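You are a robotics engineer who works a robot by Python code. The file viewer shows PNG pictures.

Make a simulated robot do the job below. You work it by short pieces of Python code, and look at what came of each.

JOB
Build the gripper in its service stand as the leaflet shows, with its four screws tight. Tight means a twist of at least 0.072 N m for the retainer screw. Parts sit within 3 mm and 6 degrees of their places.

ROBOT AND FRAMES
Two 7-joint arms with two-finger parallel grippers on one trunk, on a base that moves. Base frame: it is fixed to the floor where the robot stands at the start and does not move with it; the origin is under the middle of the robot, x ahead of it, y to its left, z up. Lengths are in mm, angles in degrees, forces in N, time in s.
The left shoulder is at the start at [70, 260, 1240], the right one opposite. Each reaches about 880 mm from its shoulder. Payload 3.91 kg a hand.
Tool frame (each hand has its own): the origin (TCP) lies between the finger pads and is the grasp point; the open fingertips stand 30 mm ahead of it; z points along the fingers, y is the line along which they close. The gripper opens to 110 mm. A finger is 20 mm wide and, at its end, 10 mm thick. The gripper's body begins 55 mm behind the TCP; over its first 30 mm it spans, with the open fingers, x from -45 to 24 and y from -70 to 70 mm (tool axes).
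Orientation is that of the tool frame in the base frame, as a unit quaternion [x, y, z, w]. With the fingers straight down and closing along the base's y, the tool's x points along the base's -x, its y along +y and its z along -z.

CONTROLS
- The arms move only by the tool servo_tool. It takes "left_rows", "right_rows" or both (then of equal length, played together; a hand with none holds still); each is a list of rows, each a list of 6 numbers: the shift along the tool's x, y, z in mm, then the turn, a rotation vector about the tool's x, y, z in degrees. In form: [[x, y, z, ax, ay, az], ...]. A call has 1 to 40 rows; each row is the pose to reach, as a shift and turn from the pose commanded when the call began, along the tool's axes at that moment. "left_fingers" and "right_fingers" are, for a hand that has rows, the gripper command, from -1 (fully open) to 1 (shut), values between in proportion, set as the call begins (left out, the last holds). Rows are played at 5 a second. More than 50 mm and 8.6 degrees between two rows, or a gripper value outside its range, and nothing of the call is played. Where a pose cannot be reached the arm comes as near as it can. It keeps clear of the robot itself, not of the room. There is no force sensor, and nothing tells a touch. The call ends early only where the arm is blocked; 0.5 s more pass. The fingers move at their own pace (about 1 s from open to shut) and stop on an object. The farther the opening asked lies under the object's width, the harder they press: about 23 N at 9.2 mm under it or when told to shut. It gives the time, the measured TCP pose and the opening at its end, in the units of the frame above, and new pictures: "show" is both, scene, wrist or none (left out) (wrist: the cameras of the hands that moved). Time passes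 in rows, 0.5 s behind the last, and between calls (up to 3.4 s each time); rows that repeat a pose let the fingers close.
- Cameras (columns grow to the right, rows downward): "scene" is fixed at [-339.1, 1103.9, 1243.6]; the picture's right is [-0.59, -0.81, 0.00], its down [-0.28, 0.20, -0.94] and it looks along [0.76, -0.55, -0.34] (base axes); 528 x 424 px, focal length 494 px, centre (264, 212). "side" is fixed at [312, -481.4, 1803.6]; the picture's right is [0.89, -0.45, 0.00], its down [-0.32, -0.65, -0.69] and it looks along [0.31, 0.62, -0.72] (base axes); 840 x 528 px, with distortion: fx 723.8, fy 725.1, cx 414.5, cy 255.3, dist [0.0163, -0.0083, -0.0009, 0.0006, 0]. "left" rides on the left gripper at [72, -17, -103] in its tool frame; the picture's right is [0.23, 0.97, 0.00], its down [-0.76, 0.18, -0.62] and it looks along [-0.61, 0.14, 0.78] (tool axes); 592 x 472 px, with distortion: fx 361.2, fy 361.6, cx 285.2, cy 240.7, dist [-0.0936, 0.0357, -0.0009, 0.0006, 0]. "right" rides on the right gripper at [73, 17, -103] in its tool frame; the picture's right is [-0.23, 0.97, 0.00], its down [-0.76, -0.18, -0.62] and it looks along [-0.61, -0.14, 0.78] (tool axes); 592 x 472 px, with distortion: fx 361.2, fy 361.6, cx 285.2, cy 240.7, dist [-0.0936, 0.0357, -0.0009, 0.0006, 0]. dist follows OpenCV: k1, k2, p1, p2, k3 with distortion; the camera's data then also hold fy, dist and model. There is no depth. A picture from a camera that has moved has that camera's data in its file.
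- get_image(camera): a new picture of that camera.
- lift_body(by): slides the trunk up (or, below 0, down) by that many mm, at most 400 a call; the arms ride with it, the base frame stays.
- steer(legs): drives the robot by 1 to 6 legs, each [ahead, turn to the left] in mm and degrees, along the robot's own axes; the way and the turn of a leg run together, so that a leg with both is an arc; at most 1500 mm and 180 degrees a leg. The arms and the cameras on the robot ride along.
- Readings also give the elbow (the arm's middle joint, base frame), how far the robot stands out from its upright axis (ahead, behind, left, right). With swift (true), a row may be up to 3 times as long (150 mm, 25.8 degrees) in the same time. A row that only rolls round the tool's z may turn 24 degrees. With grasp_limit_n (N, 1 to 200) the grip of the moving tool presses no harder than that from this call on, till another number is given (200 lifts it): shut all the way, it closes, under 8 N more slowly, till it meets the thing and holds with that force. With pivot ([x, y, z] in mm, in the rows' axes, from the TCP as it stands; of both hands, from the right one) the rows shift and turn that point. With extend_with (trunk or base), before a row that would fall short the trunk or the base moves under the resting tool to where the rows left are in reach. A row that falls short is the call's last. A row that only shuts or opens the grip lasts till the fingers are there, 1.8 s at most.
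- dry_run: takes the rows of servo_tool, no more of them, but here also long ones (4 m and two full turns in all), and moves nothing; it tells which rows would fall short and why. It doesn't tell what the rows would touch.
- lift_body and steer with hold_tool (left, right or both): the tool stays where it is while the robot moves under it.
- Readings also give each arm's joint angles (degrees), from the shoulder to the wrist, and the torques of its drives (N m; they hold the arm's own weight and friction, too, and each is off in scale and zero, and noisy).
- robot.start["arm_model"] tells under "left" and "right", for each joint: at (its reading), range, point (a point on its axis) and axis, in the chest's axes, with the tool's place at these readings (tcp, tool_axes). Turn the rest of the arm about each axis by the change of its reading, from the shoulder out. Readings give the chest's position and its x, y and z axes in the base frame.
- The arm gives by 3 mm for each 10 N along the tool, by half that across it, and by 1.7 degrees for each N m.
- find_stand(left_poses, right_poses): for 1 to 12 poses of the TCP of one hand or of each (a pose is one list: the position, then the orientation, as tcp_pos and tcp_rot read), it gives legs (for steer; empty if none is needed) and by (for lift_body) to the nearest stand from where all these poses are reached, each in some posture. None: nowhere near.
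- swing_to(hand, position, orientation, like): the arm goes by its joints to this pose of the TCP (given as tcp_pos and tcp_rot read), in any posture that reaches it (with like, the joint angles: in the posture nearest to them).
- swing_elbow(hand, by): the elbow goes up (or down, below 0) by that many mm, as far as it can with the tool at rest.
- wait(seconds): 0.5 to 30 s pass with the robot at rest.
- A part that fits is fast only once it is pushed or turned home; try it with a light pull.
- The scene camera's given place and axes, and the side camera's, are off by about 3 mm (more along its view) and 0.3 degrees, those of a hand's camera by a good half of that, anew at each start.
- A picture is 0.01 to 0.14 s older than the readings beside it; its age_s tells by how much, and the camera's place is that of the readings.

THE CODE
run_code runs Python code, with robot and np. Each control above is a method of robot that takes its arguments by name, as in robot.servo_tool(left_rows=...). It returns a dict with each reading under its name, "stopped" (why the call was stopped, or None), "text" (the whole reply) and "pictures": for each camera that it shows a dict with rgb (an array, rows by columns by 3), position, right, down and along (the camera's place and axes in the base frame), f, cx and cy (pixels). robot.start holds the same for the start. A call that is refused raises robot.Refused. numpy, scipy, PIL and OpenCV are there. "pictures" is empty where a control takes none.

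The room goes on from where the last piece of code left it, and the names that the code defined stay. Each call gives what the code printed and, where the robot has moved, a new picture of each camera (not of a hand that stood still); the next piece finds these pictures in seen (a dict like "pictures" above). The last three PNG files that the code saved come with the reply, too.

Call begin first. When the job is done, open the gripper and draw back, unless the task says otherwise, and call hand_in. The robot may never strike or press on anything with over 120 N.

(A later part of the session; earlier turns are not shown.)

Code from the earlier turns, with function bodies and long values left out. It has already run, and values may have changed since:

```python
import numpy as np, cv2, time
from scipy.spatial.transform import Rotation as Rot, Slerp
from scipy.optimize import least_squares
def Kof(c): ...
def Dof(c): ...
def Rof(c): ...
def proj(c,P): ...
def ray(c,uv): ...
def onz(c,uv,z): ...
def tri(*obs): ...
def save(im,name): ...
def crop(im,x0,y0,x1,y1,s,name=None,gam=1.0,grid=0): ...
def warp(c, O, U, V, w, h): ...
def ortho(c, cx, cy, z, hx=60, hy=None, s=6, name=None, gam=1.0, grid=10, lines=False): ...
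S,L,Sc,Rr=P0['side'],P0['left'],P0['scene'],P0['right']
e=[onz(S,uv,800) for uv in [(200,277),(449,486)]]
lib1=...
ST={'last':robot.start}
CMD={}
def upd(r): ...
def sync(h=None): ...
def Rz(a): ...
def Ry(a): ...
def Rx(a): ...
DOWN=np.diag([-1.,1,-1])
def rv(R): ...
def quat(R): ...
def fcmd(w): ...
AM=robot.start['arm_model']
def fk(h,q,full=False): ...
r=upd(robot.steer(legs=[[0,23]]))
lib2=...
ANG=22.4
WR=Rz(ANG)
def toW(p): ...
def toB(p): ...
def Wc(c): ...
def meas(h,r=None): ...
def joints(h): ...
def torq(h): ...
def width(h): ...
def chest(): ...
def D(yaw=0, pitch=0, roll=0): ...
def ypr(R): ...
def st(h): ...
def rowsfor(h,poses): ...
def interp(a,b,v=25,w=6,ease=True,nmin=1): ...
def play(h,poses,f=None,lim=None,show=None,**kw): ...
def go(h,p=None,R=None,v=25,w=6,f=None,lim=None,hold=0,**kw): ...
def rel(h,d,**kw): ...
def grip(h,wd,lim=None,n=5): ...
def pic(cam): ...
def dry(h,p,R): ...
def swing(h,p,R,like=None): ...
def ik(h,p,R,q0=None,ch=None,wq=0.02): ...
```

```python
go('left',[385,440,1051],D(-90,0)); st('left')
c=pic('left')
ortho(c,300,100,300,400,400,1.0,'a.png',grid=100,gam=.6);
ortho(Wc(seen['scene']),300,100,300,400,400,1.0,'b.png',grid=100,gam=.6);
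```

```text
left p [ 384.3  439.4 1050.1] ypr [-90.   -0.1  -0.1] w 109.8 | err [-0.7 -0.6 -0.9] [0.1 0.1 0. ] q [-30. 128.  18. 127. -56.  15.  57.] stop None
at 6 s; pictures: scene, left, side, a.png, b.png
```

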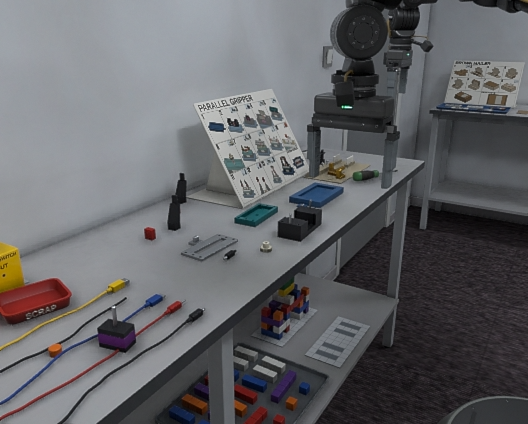

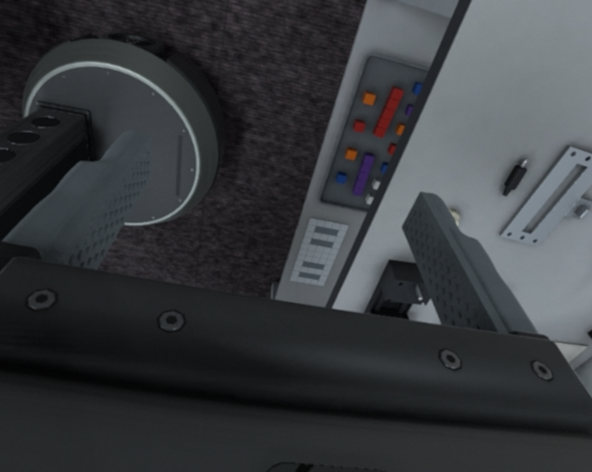

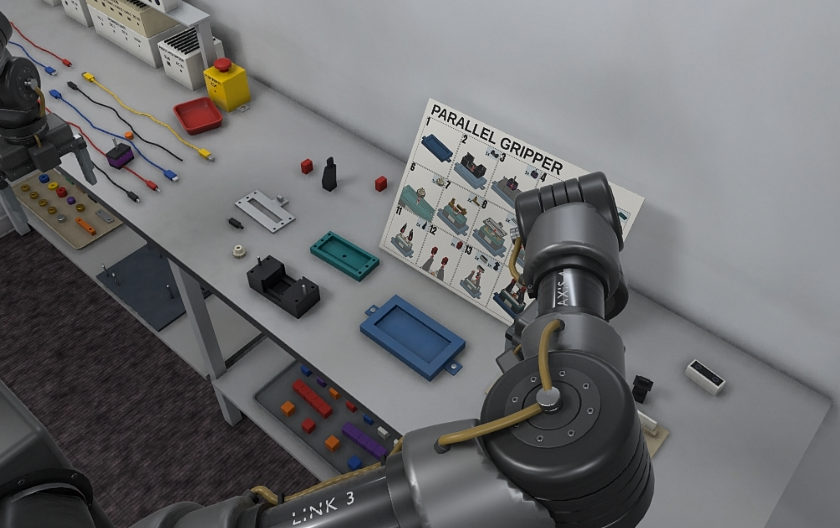

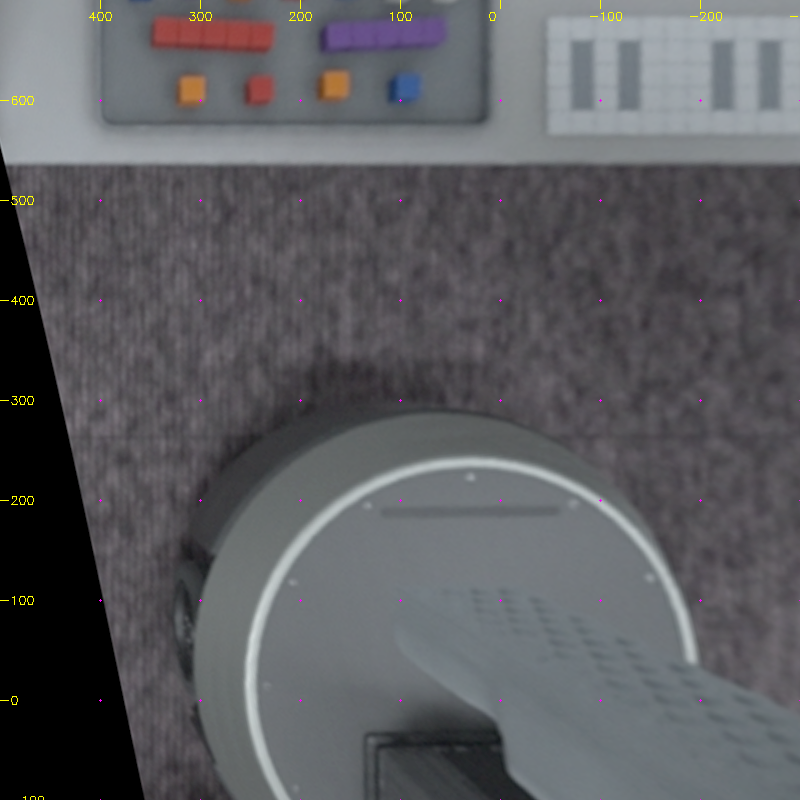

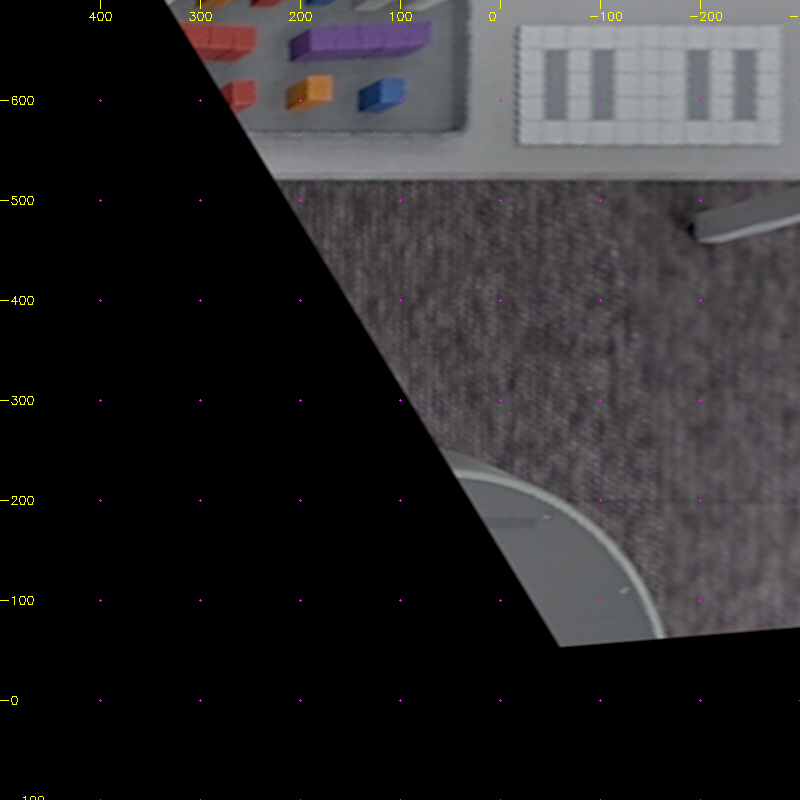

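```python
r=upd(robot.steer(legs=[[160,0]])); sync(); print(r['robot x, y, heading'],r['stopped'])
st('left');st('right')
Sw=Wc(S)
TL=toW([823.4,482.6,1069]); BL=onz(Sw,(379,247),801); BR=onz(Sw,(568,360),801)
print(TL,BL,BR)
ex=(BR-BL)/np.linalg.norm(BR-BL)
ey=TL-BL; ey-=ex*(ey@ex); H=np.linalg.norm(ey); ey/=H; nrm=np.cross(ex,ey); print(ex,ey,nrm,H,np.linalg.norm(BR-BL))
CAMT={'left':np.array([72,-17,-103.]),'right':np.array([73,17,-103.])}
def lookpose(h,P,R,dist,dirT=None):
    # put world point P on the camera ray dirT (tool axes) at distance dist
    if dirT is None: dirT=np.array([-0.34,-0.10 if h=='right' else 0.10,0.935])
    dirT=np.array(dirT)/np.linalg.norm(dirT)
    return np.array(P,float)-R@(CAMT[h]+dirT*dist)
Rl=D(0,40)
cells={}
for row in range(3):
    for col in range(5):
        P=BL+ex*(50+col*79)+ey*(218-row*83)
        p=lookpose('right',P,Rl,205); cells[row,col]=(P,p)
        q,e=ik('right',p,Rl)
        tip=p+Rl@[-10,0,30]
        print(row,col,p.round(0),q.round(0),round(e,1),'clear',round((tip-BL)@nrm,0))
```

```text
[149.9, 65.5, 22.9] None
left p [ 545.8  438.3 1050.6] ypr [-90.2  -0.1  -0.1] w 109.8 | err [0. 0. 0.] [0. 0. 0.] q [-30. 128.  18. 127. -56.  15.  57.] stop None
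right p [ 725.6 -380.4 1091.7] ypr [ 0.3  0.2 -0. ] w 109.8 | err [0. 0. 0.] [0. 0. 0.] q [ 117.   41. -116.   85.  -84.   20.  131.] stop None
[ 945.1757677   132.41256793 1069.        ] [796.61289297 130.03387141 801.        ] [ 811.59362956 -290.10315159  801.        ]
[ 3.56341420e-02 -9.99364902e-01 -2.70422813e-16] [0.48449788 0.01727564 0.87462184] [-0.87406637 -0.0311664   0.48480578] 306.41814349647524 420.40402062941774
0 0 [ 850.   87. 1062.] [ 104.  -17. -113.   55.  -64.  -12.  165.] 0.0 clear 50.0
0 1 [ 852.    8. 1062.] [ 105.   -4. -110.   71.  -65.  -18.  166.] 0.0 clear 50.0
0 2 [ 855.  -71. 1062.] [ 105.    8. -110.   82.  -64.  -21.  163.] 0.0 clear 50.0
0 3 [ 858. -150. 1062.] [ 105.   19. -110.   88.  -61.  -22.  158.] 0.0 clear 50.0
0 4 [ 861. -228. 1062.] [ 106.   30. -111.   91.  -57.  -21.  149.] 0.0 clear 50.0
1 0 [809.  86. 989.] [  96.  -15. -110.   65.  -66.  -25.  171.] 0.0 clear 50.0
1 1 [812.   7. 989.] [  96.   -2. -107.   80.  -68.  -30.  171.] 0.0 clear 50.0
1 2 [815. -72. 989.] [  98.    9. -111.   90.  -64.  -31.  170.] 0.0 clear 50.0
1 3 [ 818. -151.  989.] [  99.   21. -112.   97.  -60.  -33.  163.] 0.0 clear 50.0
1 4 [ 821. -230.  989.] [  99.   33. -113.  100.  -54.  -32.  152.] 0.0 clear 50.0
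2 0 [769.  84. 917.] [  84.  -13. -105.   69.  -70.  -40.  171.] 0.0 clear 50.0
2 1 [772.   6. 917.] [  83.    0. -101.   83.  -72.  -45.  171.] 0.0 clear 50.0
2 2 [775. -73. 917.] [  87.   11. -107.   94.  -67.  -44.  171.] 0.0 clear 50.0
2 3 [ 778. -152.  917.] [  91.   22. -114.  101.  -57.  -43.  165.] 0.0 clear 50.0
2 4 [ 780. -231.  917.] [  91.   34. -115.  104.  -48.  -42.  152.] 0.0 clear 50.0
at 7 s; pictures: scene, right, left, side
```

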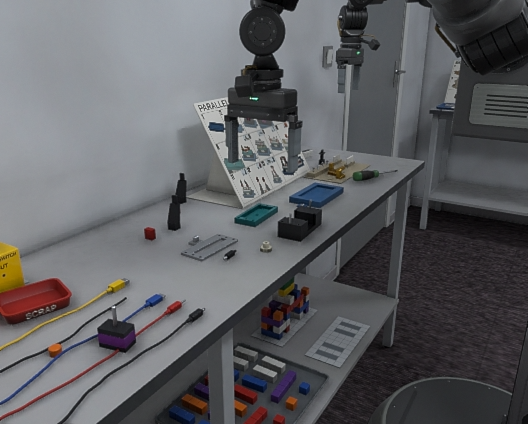

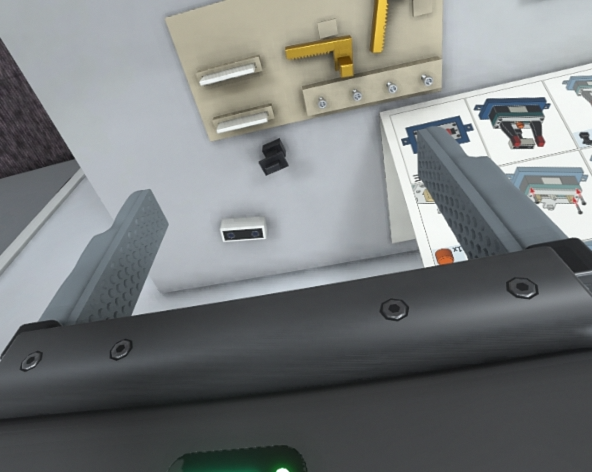

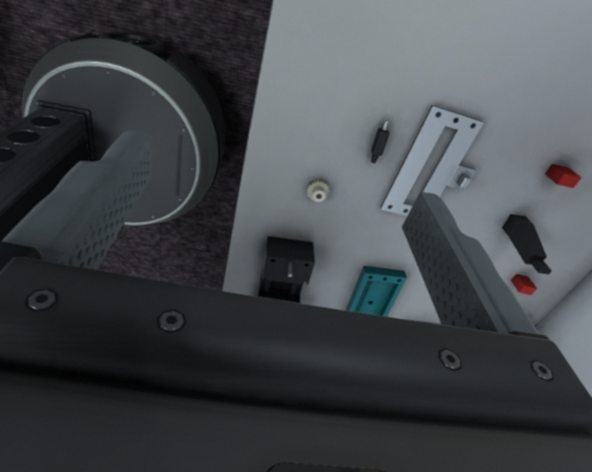

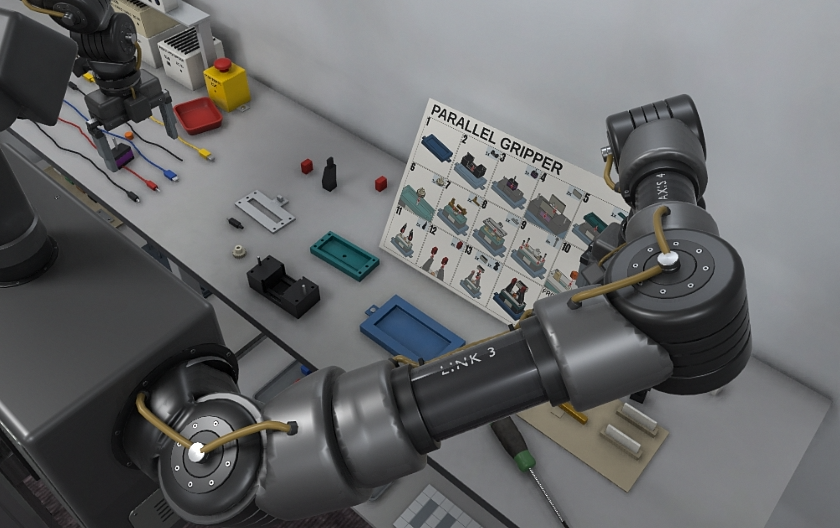

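```python
Rl=D(0,40)@Rz(-13)
LP={}
def cellpose(row,col,dist=205):
    P=BL+ex*(50+col*79)+ey*(218-row*83)
    return P,lookpose('right',P,Rl,dist,[-0.33,-0.075,0.94])
def cellimg(c,row,col,s=7,m=50):
    P=BL+ex*(50+col*79)+ey*(218-row*83)
    return warp(c,P-ex*m+ey*m,ex/s,-ey/s,int(2*m*s),int(2*m*s))
P,p=cellpose(0,4)
go('right',p+[-80,0,40],Rl)
for col in [4,3,2,1,0]:
    P,p=cellpose(0,col); go('right',p,Rl); LP[0,col]=pic('right')
st('right')
save(np.hstack([cellimg(LP[0,c],0,c) for c in (0,1)]),'a.png')
save(np.hstack([cellimg(LP[0,c],0,c) for c in (2,3)]),'b.png')
save(np.hstack([cellimg(LP[0,c],0,c) for c in (4,)]),'c.png')
```

```text
right p [ 856.6   85.1 1060.6] ypr [ 16.6  38.5 -10.4] w 109.8 | err [ 6.1  1.7 -3.5] [0.1 0.3 0.1] q [ 103.  -16. -109.   54.  -66.  -15.  149.] stop None
at 18 s; pictures: scene, right, side, a.png, b.png, c.png
```

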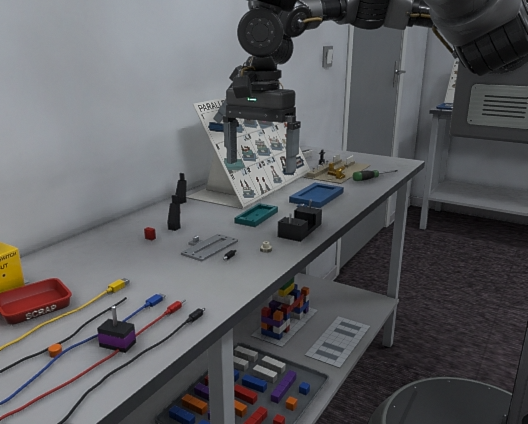

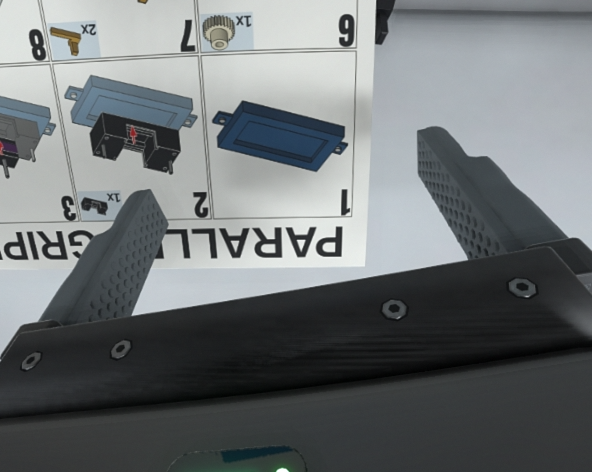

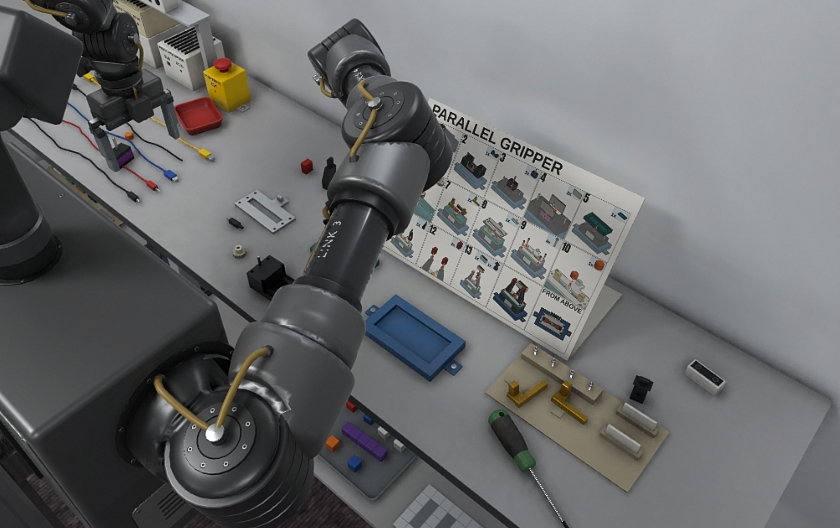

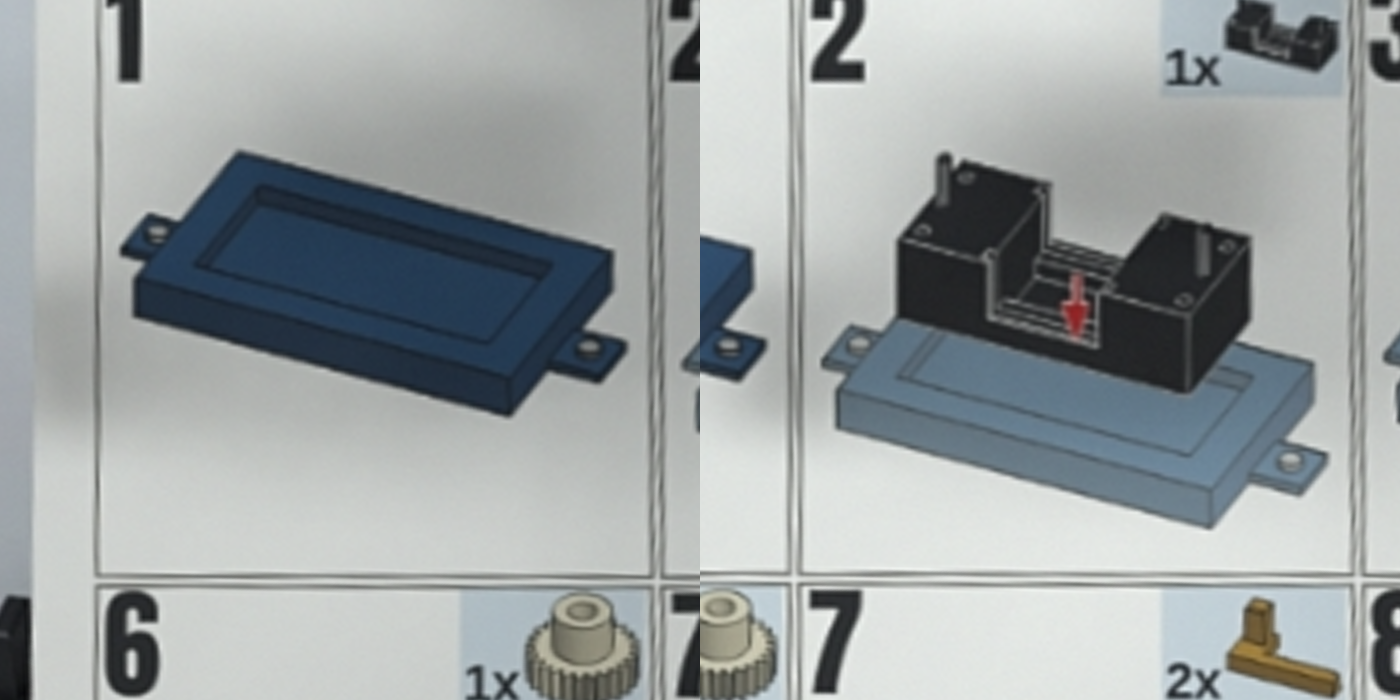

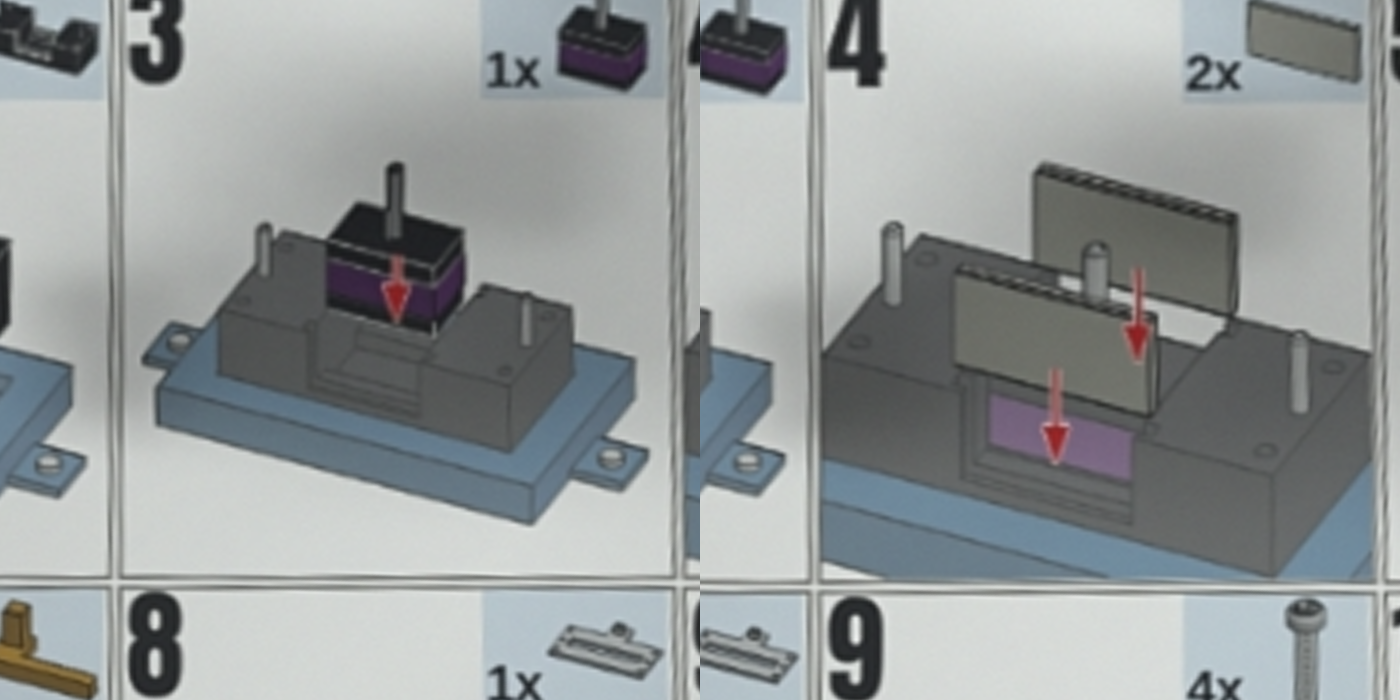

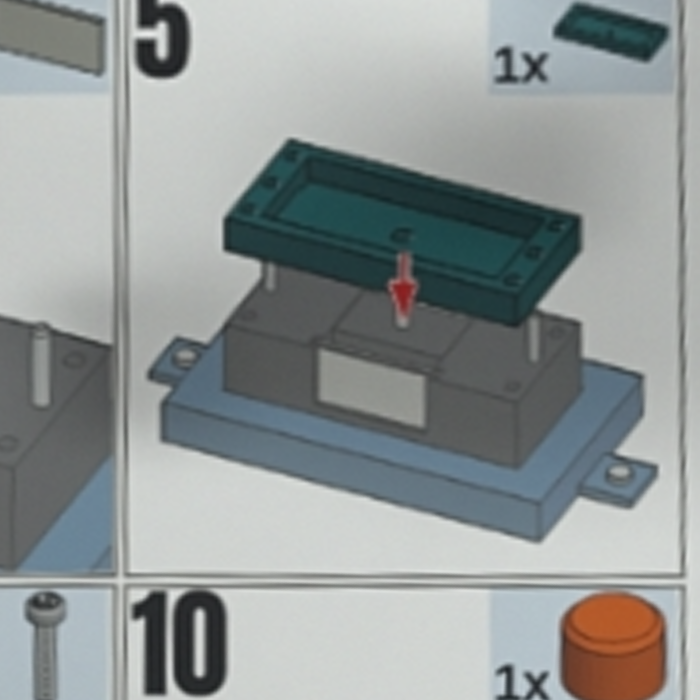

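```python
sync('right')
for col in [0,1,2,3,4]:
    P,p=cellpose(1,col); go('right',p+ey*3,Rl); st('right'); LP[1,col]=pic('right'); st('right')
save(np.hstack([cellimg(LP[1,c],1,c) for c in (0,1)]),'a.png')
save(np.hstack([cellimg(LP[1,c],1,c) for c in (2,3)]),'b.png')
save(np.hstack([cellimg(LP[1,c],1,c) for c in (4,)]),'c.png')
```

```text
right p [806.2  80.9 995.7] ypr [ 17.1  38.8 -11.1] w 109.8 | err [-5.5 -1.2  1.6] [-0.3 -0.1  0.1] q [  95.  -13. -106.   68.  -69.  -28.  158.] stop None
right p [806.2  80.9 995.7] ypr [ 17.1  38.8 -11.1] w 109.8 | err [-5.5 -1.2  1.6] [-0.3 -0.1  0.1] q [  95.  -13. -106.   68.  -69.  -28.  158.] stop None
right p [812.8   1.3 995. ] ypr [ 17.   38.8 -10.9] w 109.8 | err [-1.7 -1.9  0.9] [-0.2 -0.1  0.1] q [  97.   -1. -107.   82.  -69.  -31.  159.] stop None
right p [812.8   1.3 995. ] ypr [ 17.   38.8 -10.9] w 109.8 | err [-1.7 -1.9  0.9] [-0.2 -0.1  0.1] q [  97.   -1. -107.   82.  -69.  -31.  159.] stop None
right p [815.2 -78.3 994.8] ypr [ 17.   38.8 -10.9] w 109.8 | err [-2.2 -2.5  0.7] [-0.2 -0.1  0.1] q [  98.   11. -108.   92.  -67.  -33.  156.] stop None
right p [815.2 -78.3 994.8] ypr [ 17.   38.8 -10.9] w 109.8 | err [-2.2 -2.5  0.7] [-0.2 -0.1  0.1] q [  98.   11. -108.   92.  -67.  -33.  156.] stop None
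right p [ 816.4 -156.1  996.4] ypr [ 17.   38.8 -10.9] w 109.8 | err [-3.7 -1.3  2.3] [-0.2 -0.1  0.1] q [  98.   23. -109.   98.  -62.  -33.  150.] stop None
right p [ 816.4 -156.1  996.4] ypr [ 17.   38.8 -10.9] w 109.8 | err [-3.7 -1.3  2.3] [-0.2 -0.1  0.1] q [  98.   23. -109.   98.  -62.  -33.  150.] stop None
right p [ 819.7 -235.3  996. ] ypr [ 17.   38.8 -10.9] w 109.8 | err [-3.3 -1.6  1.9] [-0.2 -0.1  0.1] q [  98.   34. -110.  101.  -56.  -33.  139.] stop None
right p [ 819.7 -235.3  996. ] ypr [ 17.   38.8 -10.9] w 109.8 | err [-3.3 -1.6  1.9] [-0.2 -0.1  0.1] q [  98.   34. -110.  101.  -56.  -33.  139.] stop None
at 26 s; pictures: scene, right, side, a.png, b.png, c.png
```

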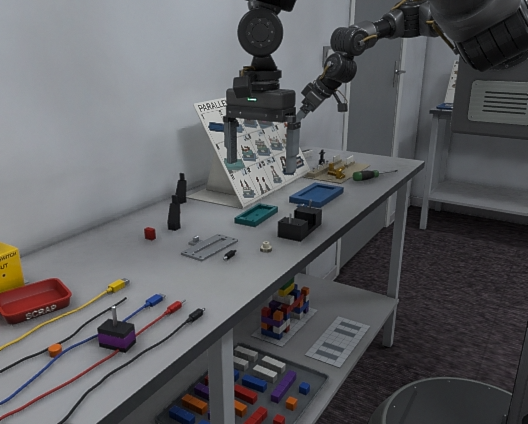

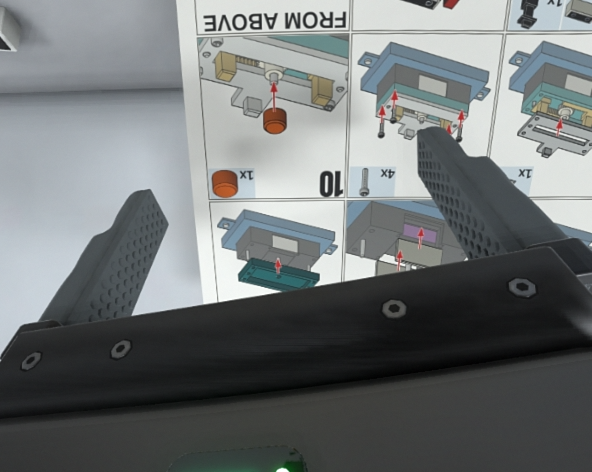

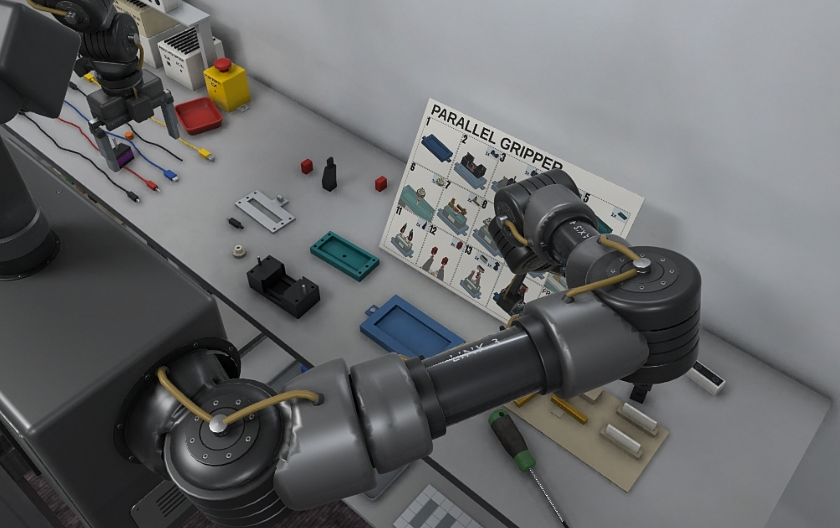

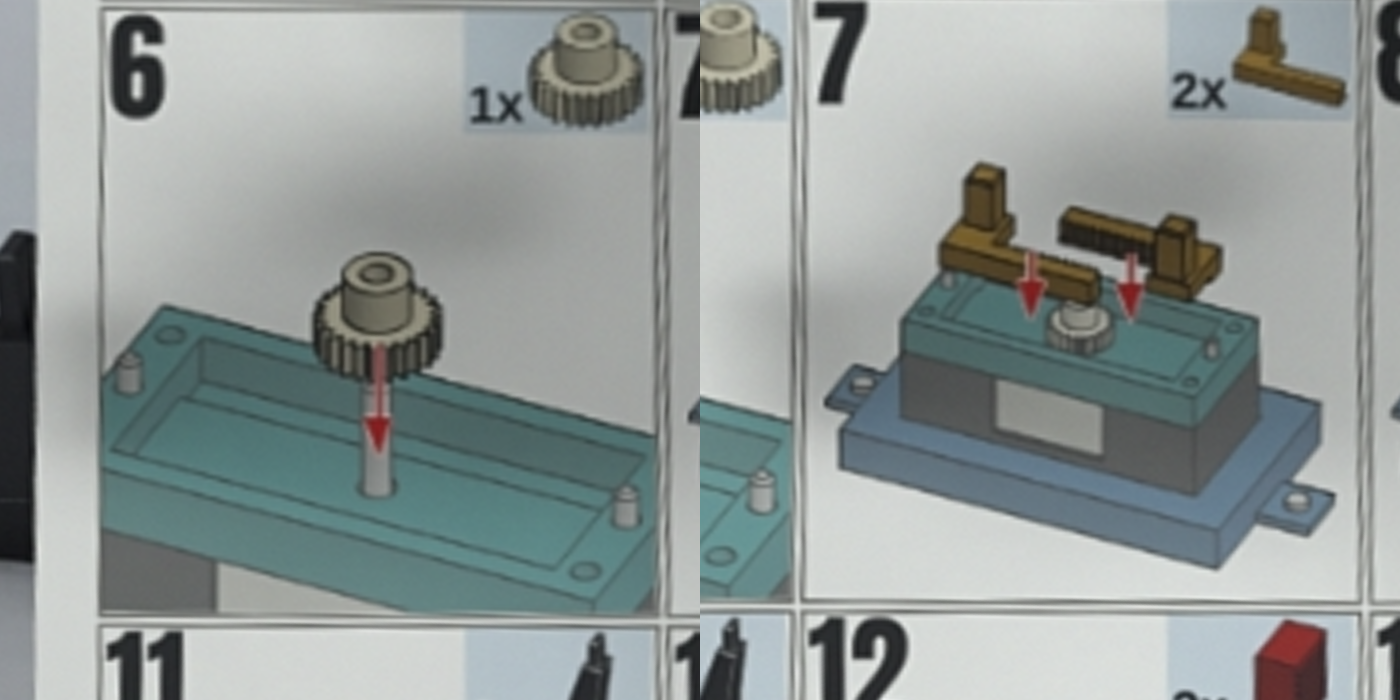

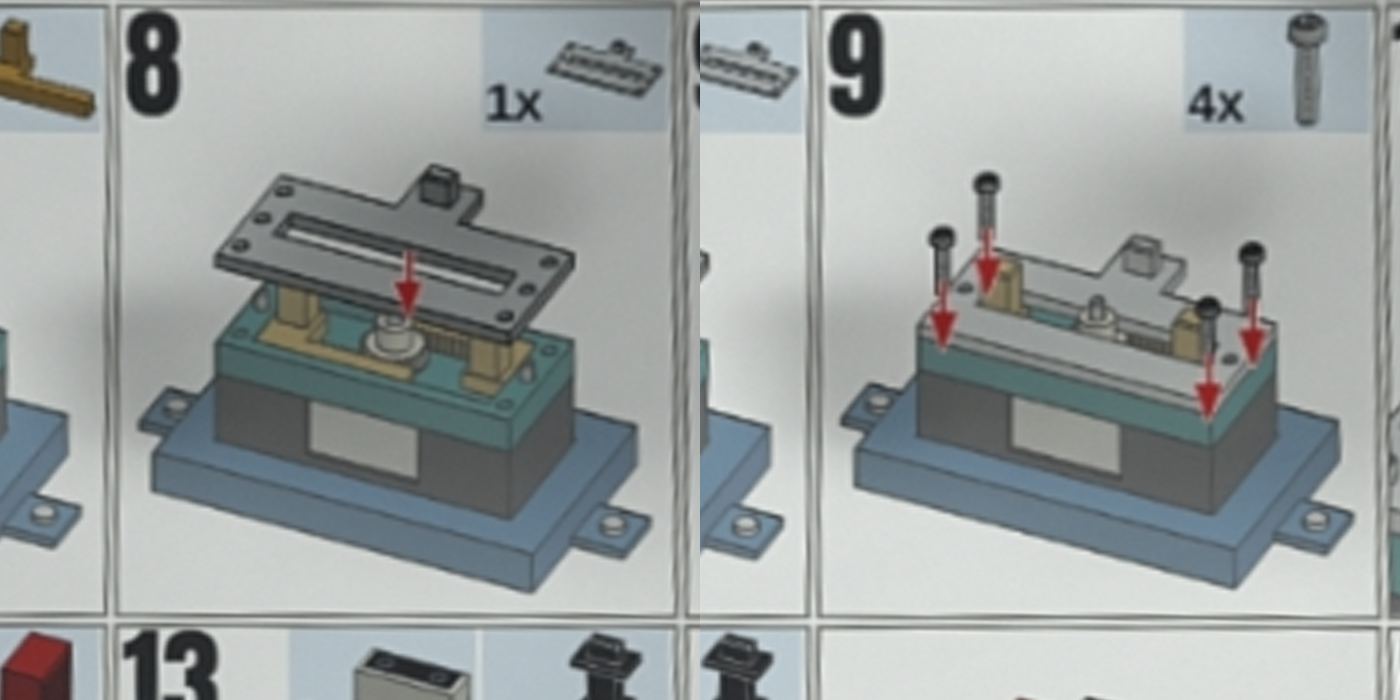

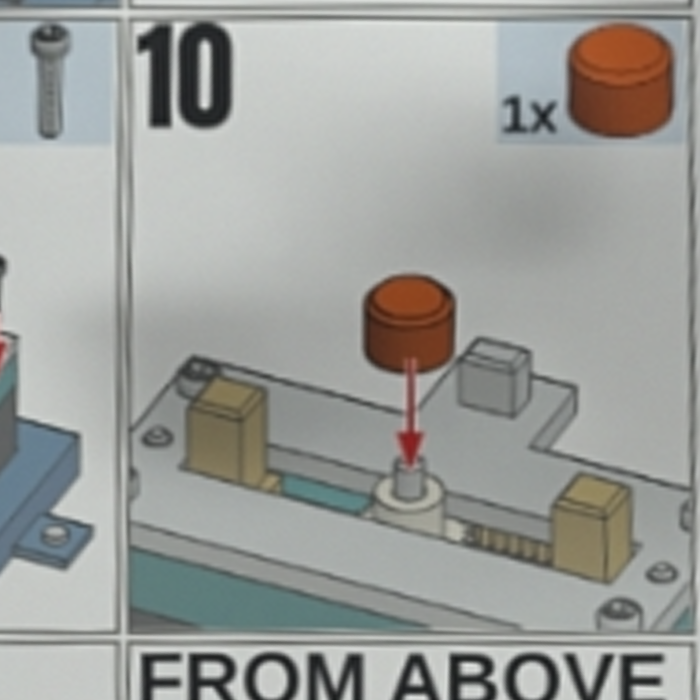

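```python
for col in [4,3,2,1,0]:
    P,p=cellpose(2,col); go('right',p+ey*3,Rl); st('right'); upd(robot.wait(seconds=1)); st('right'); LP[2,col]=pic('right')
print(robot.get_image(camera='right').keys())
save(np.hstack([cellimg(LP[2,c],2,c) for c in (0,1)]),'a.png')
save(np.hstack([cellimg(LP[2,c],2,c,10) for c in (2,)]),'b.png')
save(np.hstack([cellimg(LP[2,c],2,c,9,42) for c in (3,4)]),'c.png')
```

```text
right p [ 779.5 -236.6  921.4] ypr [ 17.   38.8 -10.9] w 109.8 | err [-3.3 -1.4 -0.1] [-0.2 -0.1  0.1] q [  90.   36. -113.  105.  -49.  -43.  137.] stop None
right p [ 779.9 -236.3  921.8] ypr [ 17.   38.8 -10.9] w 109.8 | err [-2.9 -1.2  0.3] [-0.2 -0.1  0.1] q [  90.   36. -113.  105.  -49.  -43.  137.] stop None
right p [ 778.5 -156.7  923.7] ypr [ 17.   38.8 -10.9] w 109.8 | err [-1.4 -0.5  2.2] [-0.2 -0.1  0.1] q [  89.   24. -111.  102.  -59.  -44.  150.] stop None
right p [ 778.5 -156.9  923.2] ypr [ 17.   38.8 -10.9] w 109.8 | err [-1.5 -0.7  1.7] [-0.2 -0.1  0.1] q [  89.   24. -111.  102.  -59.  -44.  150.] stop None
right p [777.1 -78.  925.7] ypr [ 17.   38.8 -10.9] w 109.8 | err [-0.  -0.8  4.2] [-0.2 -0.1  0.1] q [  88.   11. -109.   95.  -66.  -44.  159.] stop None
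right p [777.1 -78.  925.3] ypr [ 17.   38.8 -10.9] w 109.8 | err [-0.  -0.8  3.8] [-0.2 -0.1  0.1] q [  88.   11. -109.   95.  -66.  -44.  159.] stop None
right p [7.733e+02 8.000e-01 9.241e+02] ypr [ 17.   38.7 -11. ] w 109.8 | err [-1.  -0.9  2.6] [-0.3  0.   0.1] q [  86.   -0. -107.   85.  -70.  -42.  162.] stop None
right p [7.733e+02 6.000e-01 9.240e+02] ypr [ 17.   38.8 -10.9] w 109.8 | err [-1.  -1.1  2.5] [-0.2 -0.1  0.1] q [  86.   -0. -107.   85.  -70.  -42.  162.] stop None
right p [771.1  79.7 924.6] ypr [ 17.   38.7 -11. ] w 109.8 | err [-0.4 -1.   3.1] [-0.3  0.   0.1] q [  86.  -12. -107.   71.  -70.  -39.  160.] stop None
right p [771.2  79.5 924.7] ypr [ 17.   38.8 -10.9] w 109.8 | err [-0.3 -1.1  3.2] [-0.2 -0.1  0.1] q [  86.  -12. -107.   71.  -70.  -39.  160.] stop None
dict_keys(['stopped', 'text', 'taken', 'pictures'])
at 39 s; pictures: scene, right, side, a.png, b.png, c.png
```

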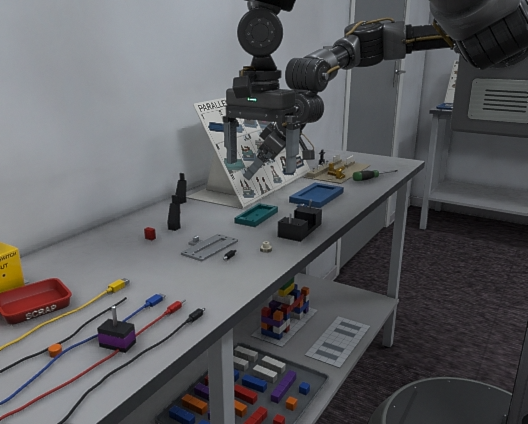

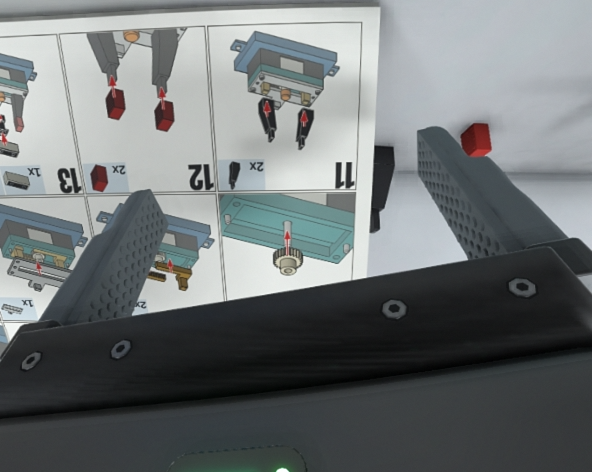

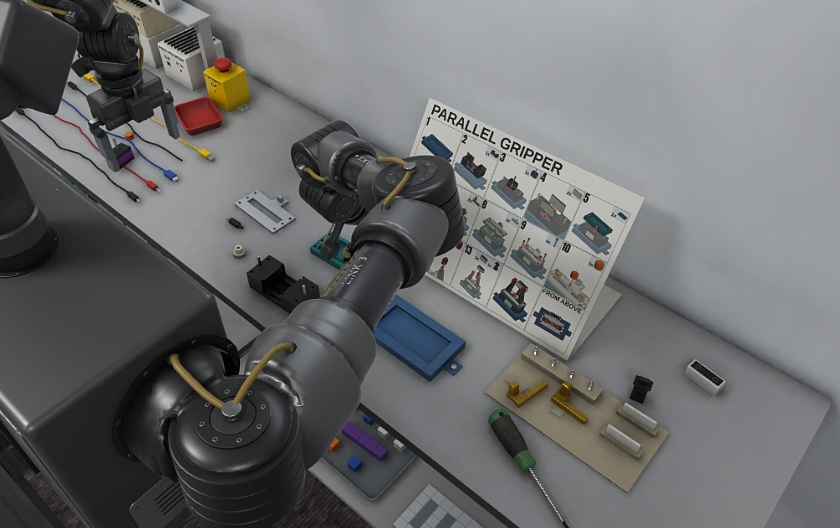

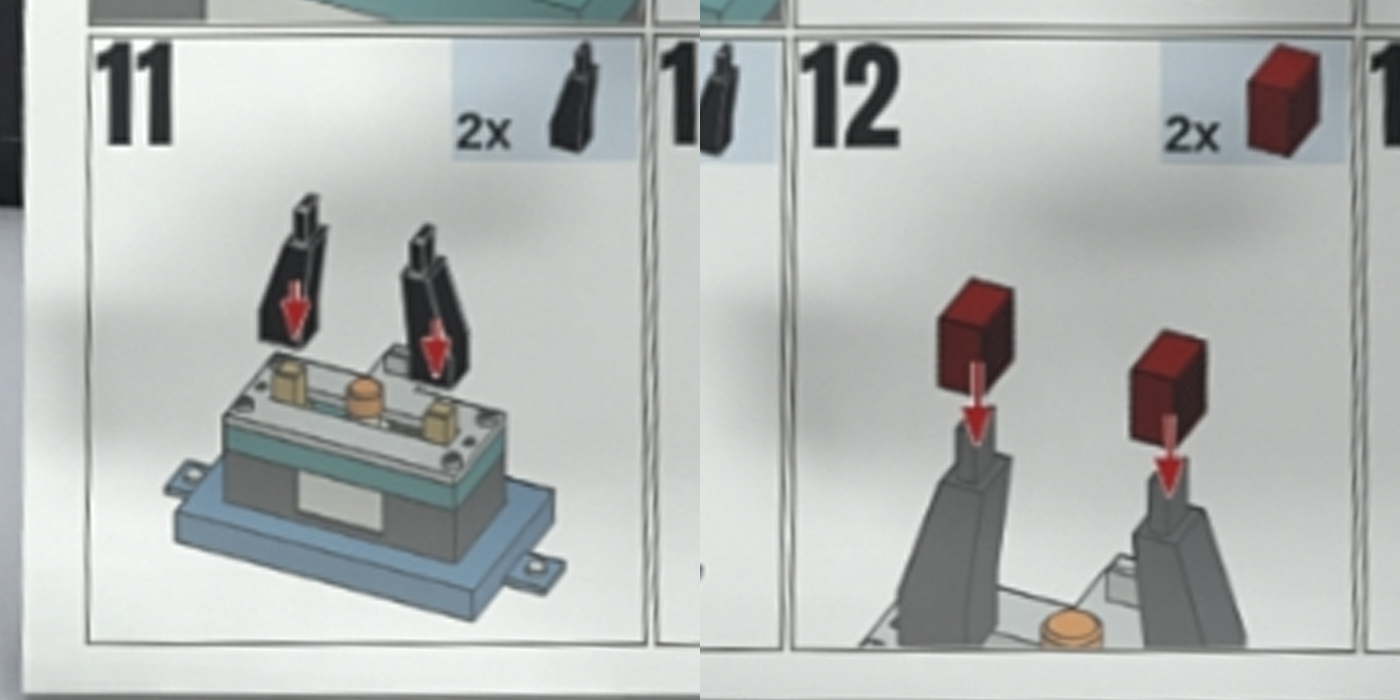

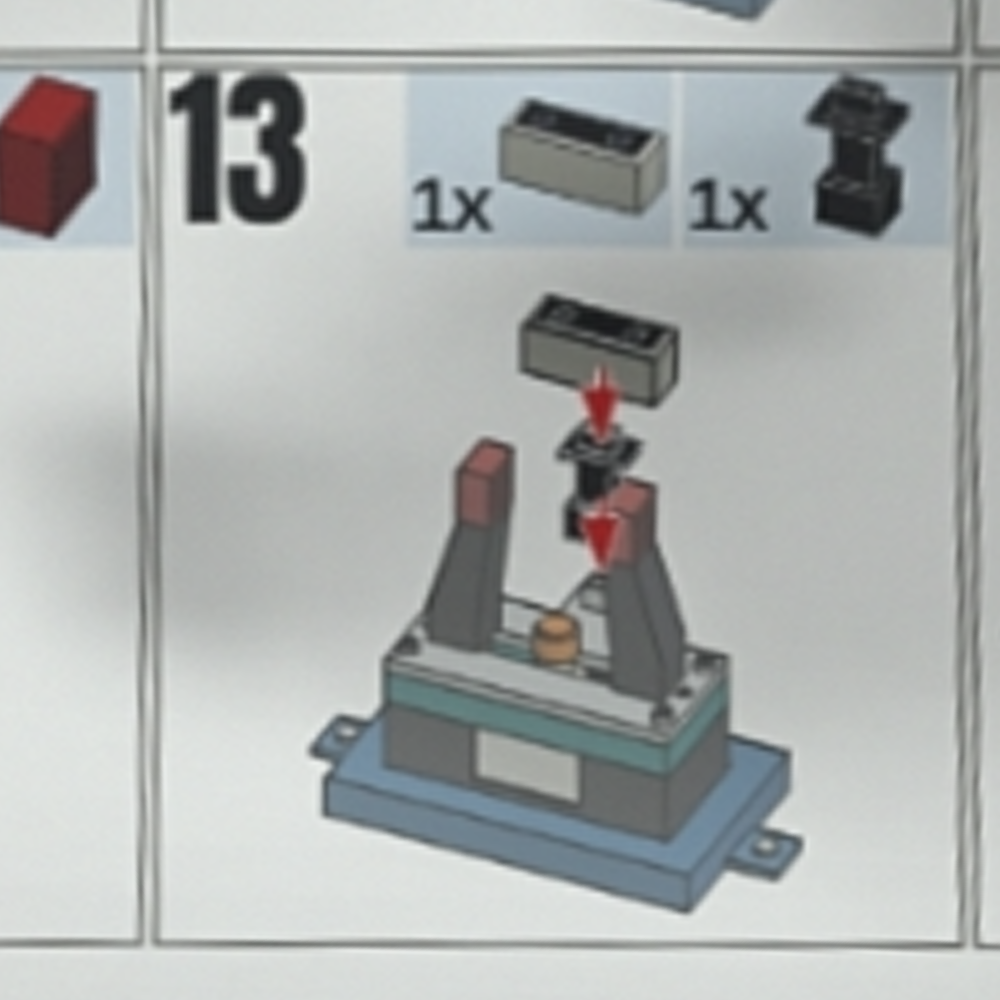

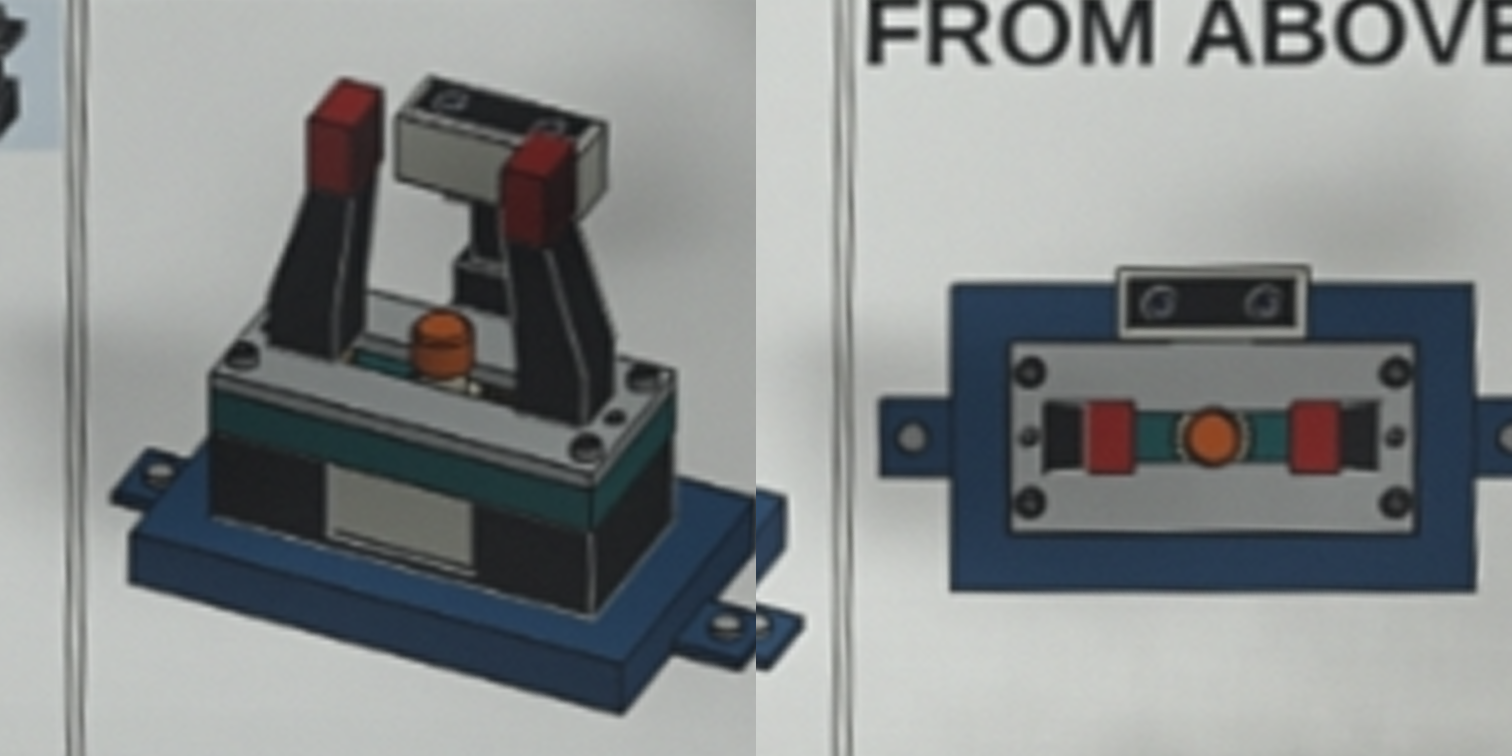

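```python
import pickle
pickle.dump(LP,open('LP.pkl','wb'))
MASK={}
m=np.zeros((472,592),np.uint8)
cv2.fillPoly(m,[np.array([(0,0),(592,0),(592,235),(555,228),(495,148),(445,118),(410,122),(410,180),(455,255),(150,298),(175,220),(152,180),(125,185),(45,305),(0,325)])],255); MASK['right']=m
m=np.zeros((472,592),np.uint8)
cv2.fillPoly(m,[np.array([(0,0),(592,0),(592,345),(545,325),(490,238),(445,188),(415,185),(395,230),(432,315),(108,262),(158,180),(158,128),(125,122),(95,155),(70,158),(0,232)])],255); MASK['left']=m
sift=cv2.SIFT_create(contrastThreshold=0.02)
def feats(c,h):
    g=cv2.cvtColor(c['rgb'],cv2.COLOR_RGB2GRAY); g=cv2.resize(g,None,fx=2,fy=2,interpolation=cv2.INTER_CUBIC)
    k,d=sift.detectAndCompute(g,cv2.resize(MASK[h],None,fx=2,fy=2))
    uv=np.array([p.pt for p in k]); uv=(uv-0.25+0.5)/2-0.5
    return uv,d
def norms(c,uv):
    n=cv2.undistortPointsIter(np.array(uv,float).reshape(-1,1,2),Kof(c),Dof(c),None,None,(3,50,1e-9))[:,0]
    return np.c_[n,np.ones(len(n))]
keys=list(LP); F={k:feats(LP[k],'right') for k in keys}
def onplane(pos,Rm,n,O,N):
    d=n@Rm; t=((O-pos)@N)/(d@N); return pos+d*t[:,None]
pairs=[]
bf=cv2.BFMatcher()
for i,a in enumerate(keys):
  for j,b in enumerate(keys):
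    if j<=i: continue
    ms=[m for m,n in bf.knnMatch(F[a][1],F[b][1],k=2) if m.distance<.7*n.distance]
    if len(ms)<10: continue
    na=norms(LP[a],F[a][0][[m.queryIdx for m in ms]]); nb=norms(LP[b],F[b][0][[m.trainIdx for m in ms]])
    A=onplane(LP[a]['position'],Rof(LP[a]),na,BL,nrm);B=onplane(LP[b]['position'],Rof(LP[b]),nb,BL,nrm)
    ok=np.linalg.norm(A-B,axis=1)<8
    if ok.sum()<12: continue
    ok&=np.linalg.norm(A-B-np.median((A-B)[ok],0),axis=1)<2.5
    pairs.append((i,j,na[ok][:60],nb[ok][:60]))
print(len(pairs))
def cmdcam(k):
    P,p=cellpose(*k); 
    if k[0]>0: p=p+ey*3+np.array([6.1,1.7,-3.5])*0
    return p+Rl@CAMT['right']
pos0=np.array([LP[k]['position'] for k in keys]); R0=[Rof(LP[k]) for k in keys]
def res(x):
    N=nrm+x[0]*ex+x[1]*ey; N=N/np.linalg.norm(N); O=BL+x[2]*nrm; dR=Rot.from_rotvec(x[3:6],degrees=True).as_matrix()
    dp=x[6:].reshape(-1,3); out=[]
    for i,j,na,nb in pairs:
        out.append(((onplane(pos0[i]+dp[i],dR@R0[i],na,O,N)-onplane(pos0[j]+dp[j],dR@R0[j],nb,O,N))@np.c_[ex,ey]).ravel()/0.3)
    return np.r_[np.concatenate(out),dp.ravel()/1.5*3,x[3:6]/.2]
s=least_squares(res,np.zeros(6+45),loss='soft_l1')
print(s.x[:6],np.std(s.fun[:-48])*.3)
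for i,k in enumerate(keys):
    t=pos0[i]+s.x[6+3*i:9+3*i]
    print(k,'true-meas',(t-pos0[i]).round(1),'true-cmd',(t-cmdcam(k)).round(1),'meas-cmd',(pos0[i]-cmdcam(k)).round(1))
```

```text
73
[-0.00470708  0.01815057  4.16806743 -0.00529254 -0.07034544 -0.13557284] 0.24004325743184374
(0, 4) true-meas [-0.9 -0.5 -1.2] true-cmd [ 2.7  0.7 -2.1] meas-cmd [ 3.6  1.3 -0.9]
(0, 3) true-meas [-0.6 -0.3 -0. ] true-cmd [ 3.6 -0.8 -2.2] meas-cmd [ 4.1 -0.4 -2.2]
(0, 2) true-meas [-0.9  0.8 -0.4] true-cmd [ 5.3 -0.6 -0.8] meas-cmd [ 6.3 -1.3 -0.4]
(0, 1) true-meas [-0.7 -1.2 -0.6] true-cmd [ 4.7 -0.6 -1.5] meas-cmd [ 5.4  0.5 -0.9]
(0, 0) true-meas [ 0.3 -0.4 -0.9] true-cmd [ 5.7 -0.7 -1.8] meas-cmd [ 5.4 -0.4 -1. ]
(1, 0) true-meas [0.5 0.4 0.2] true-cmd [-3.1 -2.5  2.6] meas-cmd [-3.6 -2.9  2.5]
(1, 1) true-meas [-0.9 -0.3 -1.5] true-cmd [-1.8 -2.8  2.6] meas-cmd [-1.  -2.5  4.1]
(1, 2) true-meas [ 0.2  0.8 -0.2] true-cmd [-1.7 -2.1  1. ] meas-cmd [-1.8 -2.9  1.3]
(1, 3) true-meas [-0.2 -0.  -0. ] true-cmd [-2.2 -0.8  2.4] meas-cmd [-2.  -0.7  2.5]
(1, 4) true-meas [1.7 0.6 0.8] true-cmd [-2.6 -1.4  3.4] meas-cmd [-4.3 -2.   2.6]
(2, 4) true-meas [1.3 0.9 0.3] true-cmd [-1.6 -1.   1.6] meas-cmd [-2.9 -1.9  1.3]
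(2, 3) true-meas [0.5 0.6 1.1] true-cmd [-0.3 -0.9  2.5] meas-cmd [-0.8 -1.5  1.4]
(2, 2) true-meas [0.8 0.2 1.3] true-cmd [ 1.  -0.9  3.9] meas-cmd [ 0.2 -1.2  2.6]
(2, 1) true-meas [ 0.3 -1.1  0.3] true-cmd [ 0.2 -2.4  2.4] meas-cmd [-0.1 -1.3  2.1]
(2, 0) true-meas [-1.1 -1.2  0.5] true-cmd [-0.5 -3.   3.5] meas-cmd [ 0.6 -1.8  3. ]
at 39 s; pictures: none, as the robot has not moved
```

```python
LOG=[]
def upd(r):
    if 'left_tcp_pos' in r:
        ST['last']=r; LOG.append({k:v for k,v in r.items() if k not in('pictures','text')})
    return r
def pic(cam,settle=True):
    if cam in('left','right') and settle: upd(robot.wait(seconds=0.5))
    r=robot.get_image(camera=cam); c=Wc(r['pictures'][cam]); c['name']=cam
    if cam in('left','right'): c['tool']=meas(cam); c['cmd']=CMD[cam]; c['w']=width(cam)
    return c
sync('right')
rel('right',[-80,-40,60])
SC=np.array([673,-63,816.])
V={}
def look(h,P,yaw,dist=210,pitch=0,roll=0):
    R=D(yaw,pitch,roll); go(h,lookpose(h,P,R,dist),R,w=8); return pic(h)
for i,(yaw,d,pt) in enumerate([(20,240,0),(60,210,0),(90,240,0),(135,220,0),(180,240,0),(180,200,15),(225,230,0),(270,240,0)]):
    V['sR',i]=look('right',SC,yaw,d,pt)
st('right')
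save(np.vstack([np.hstack([V['sR',i]['rgb'][:330] for i in (j,j+1)]) for j in (0,2,4,6)]),'a.png')
```

```text
right p [695.    3.  940.7] ypr [ 54.8  25.8 -24.2] w 109.8 | err [15.  57.4  3.3] [-39.  -22.  133.8] q [  27.   -5.  -36.  108.  -20. -103.    8.] stop None
at 53 s; pictures: scene, right, side, a.png
```

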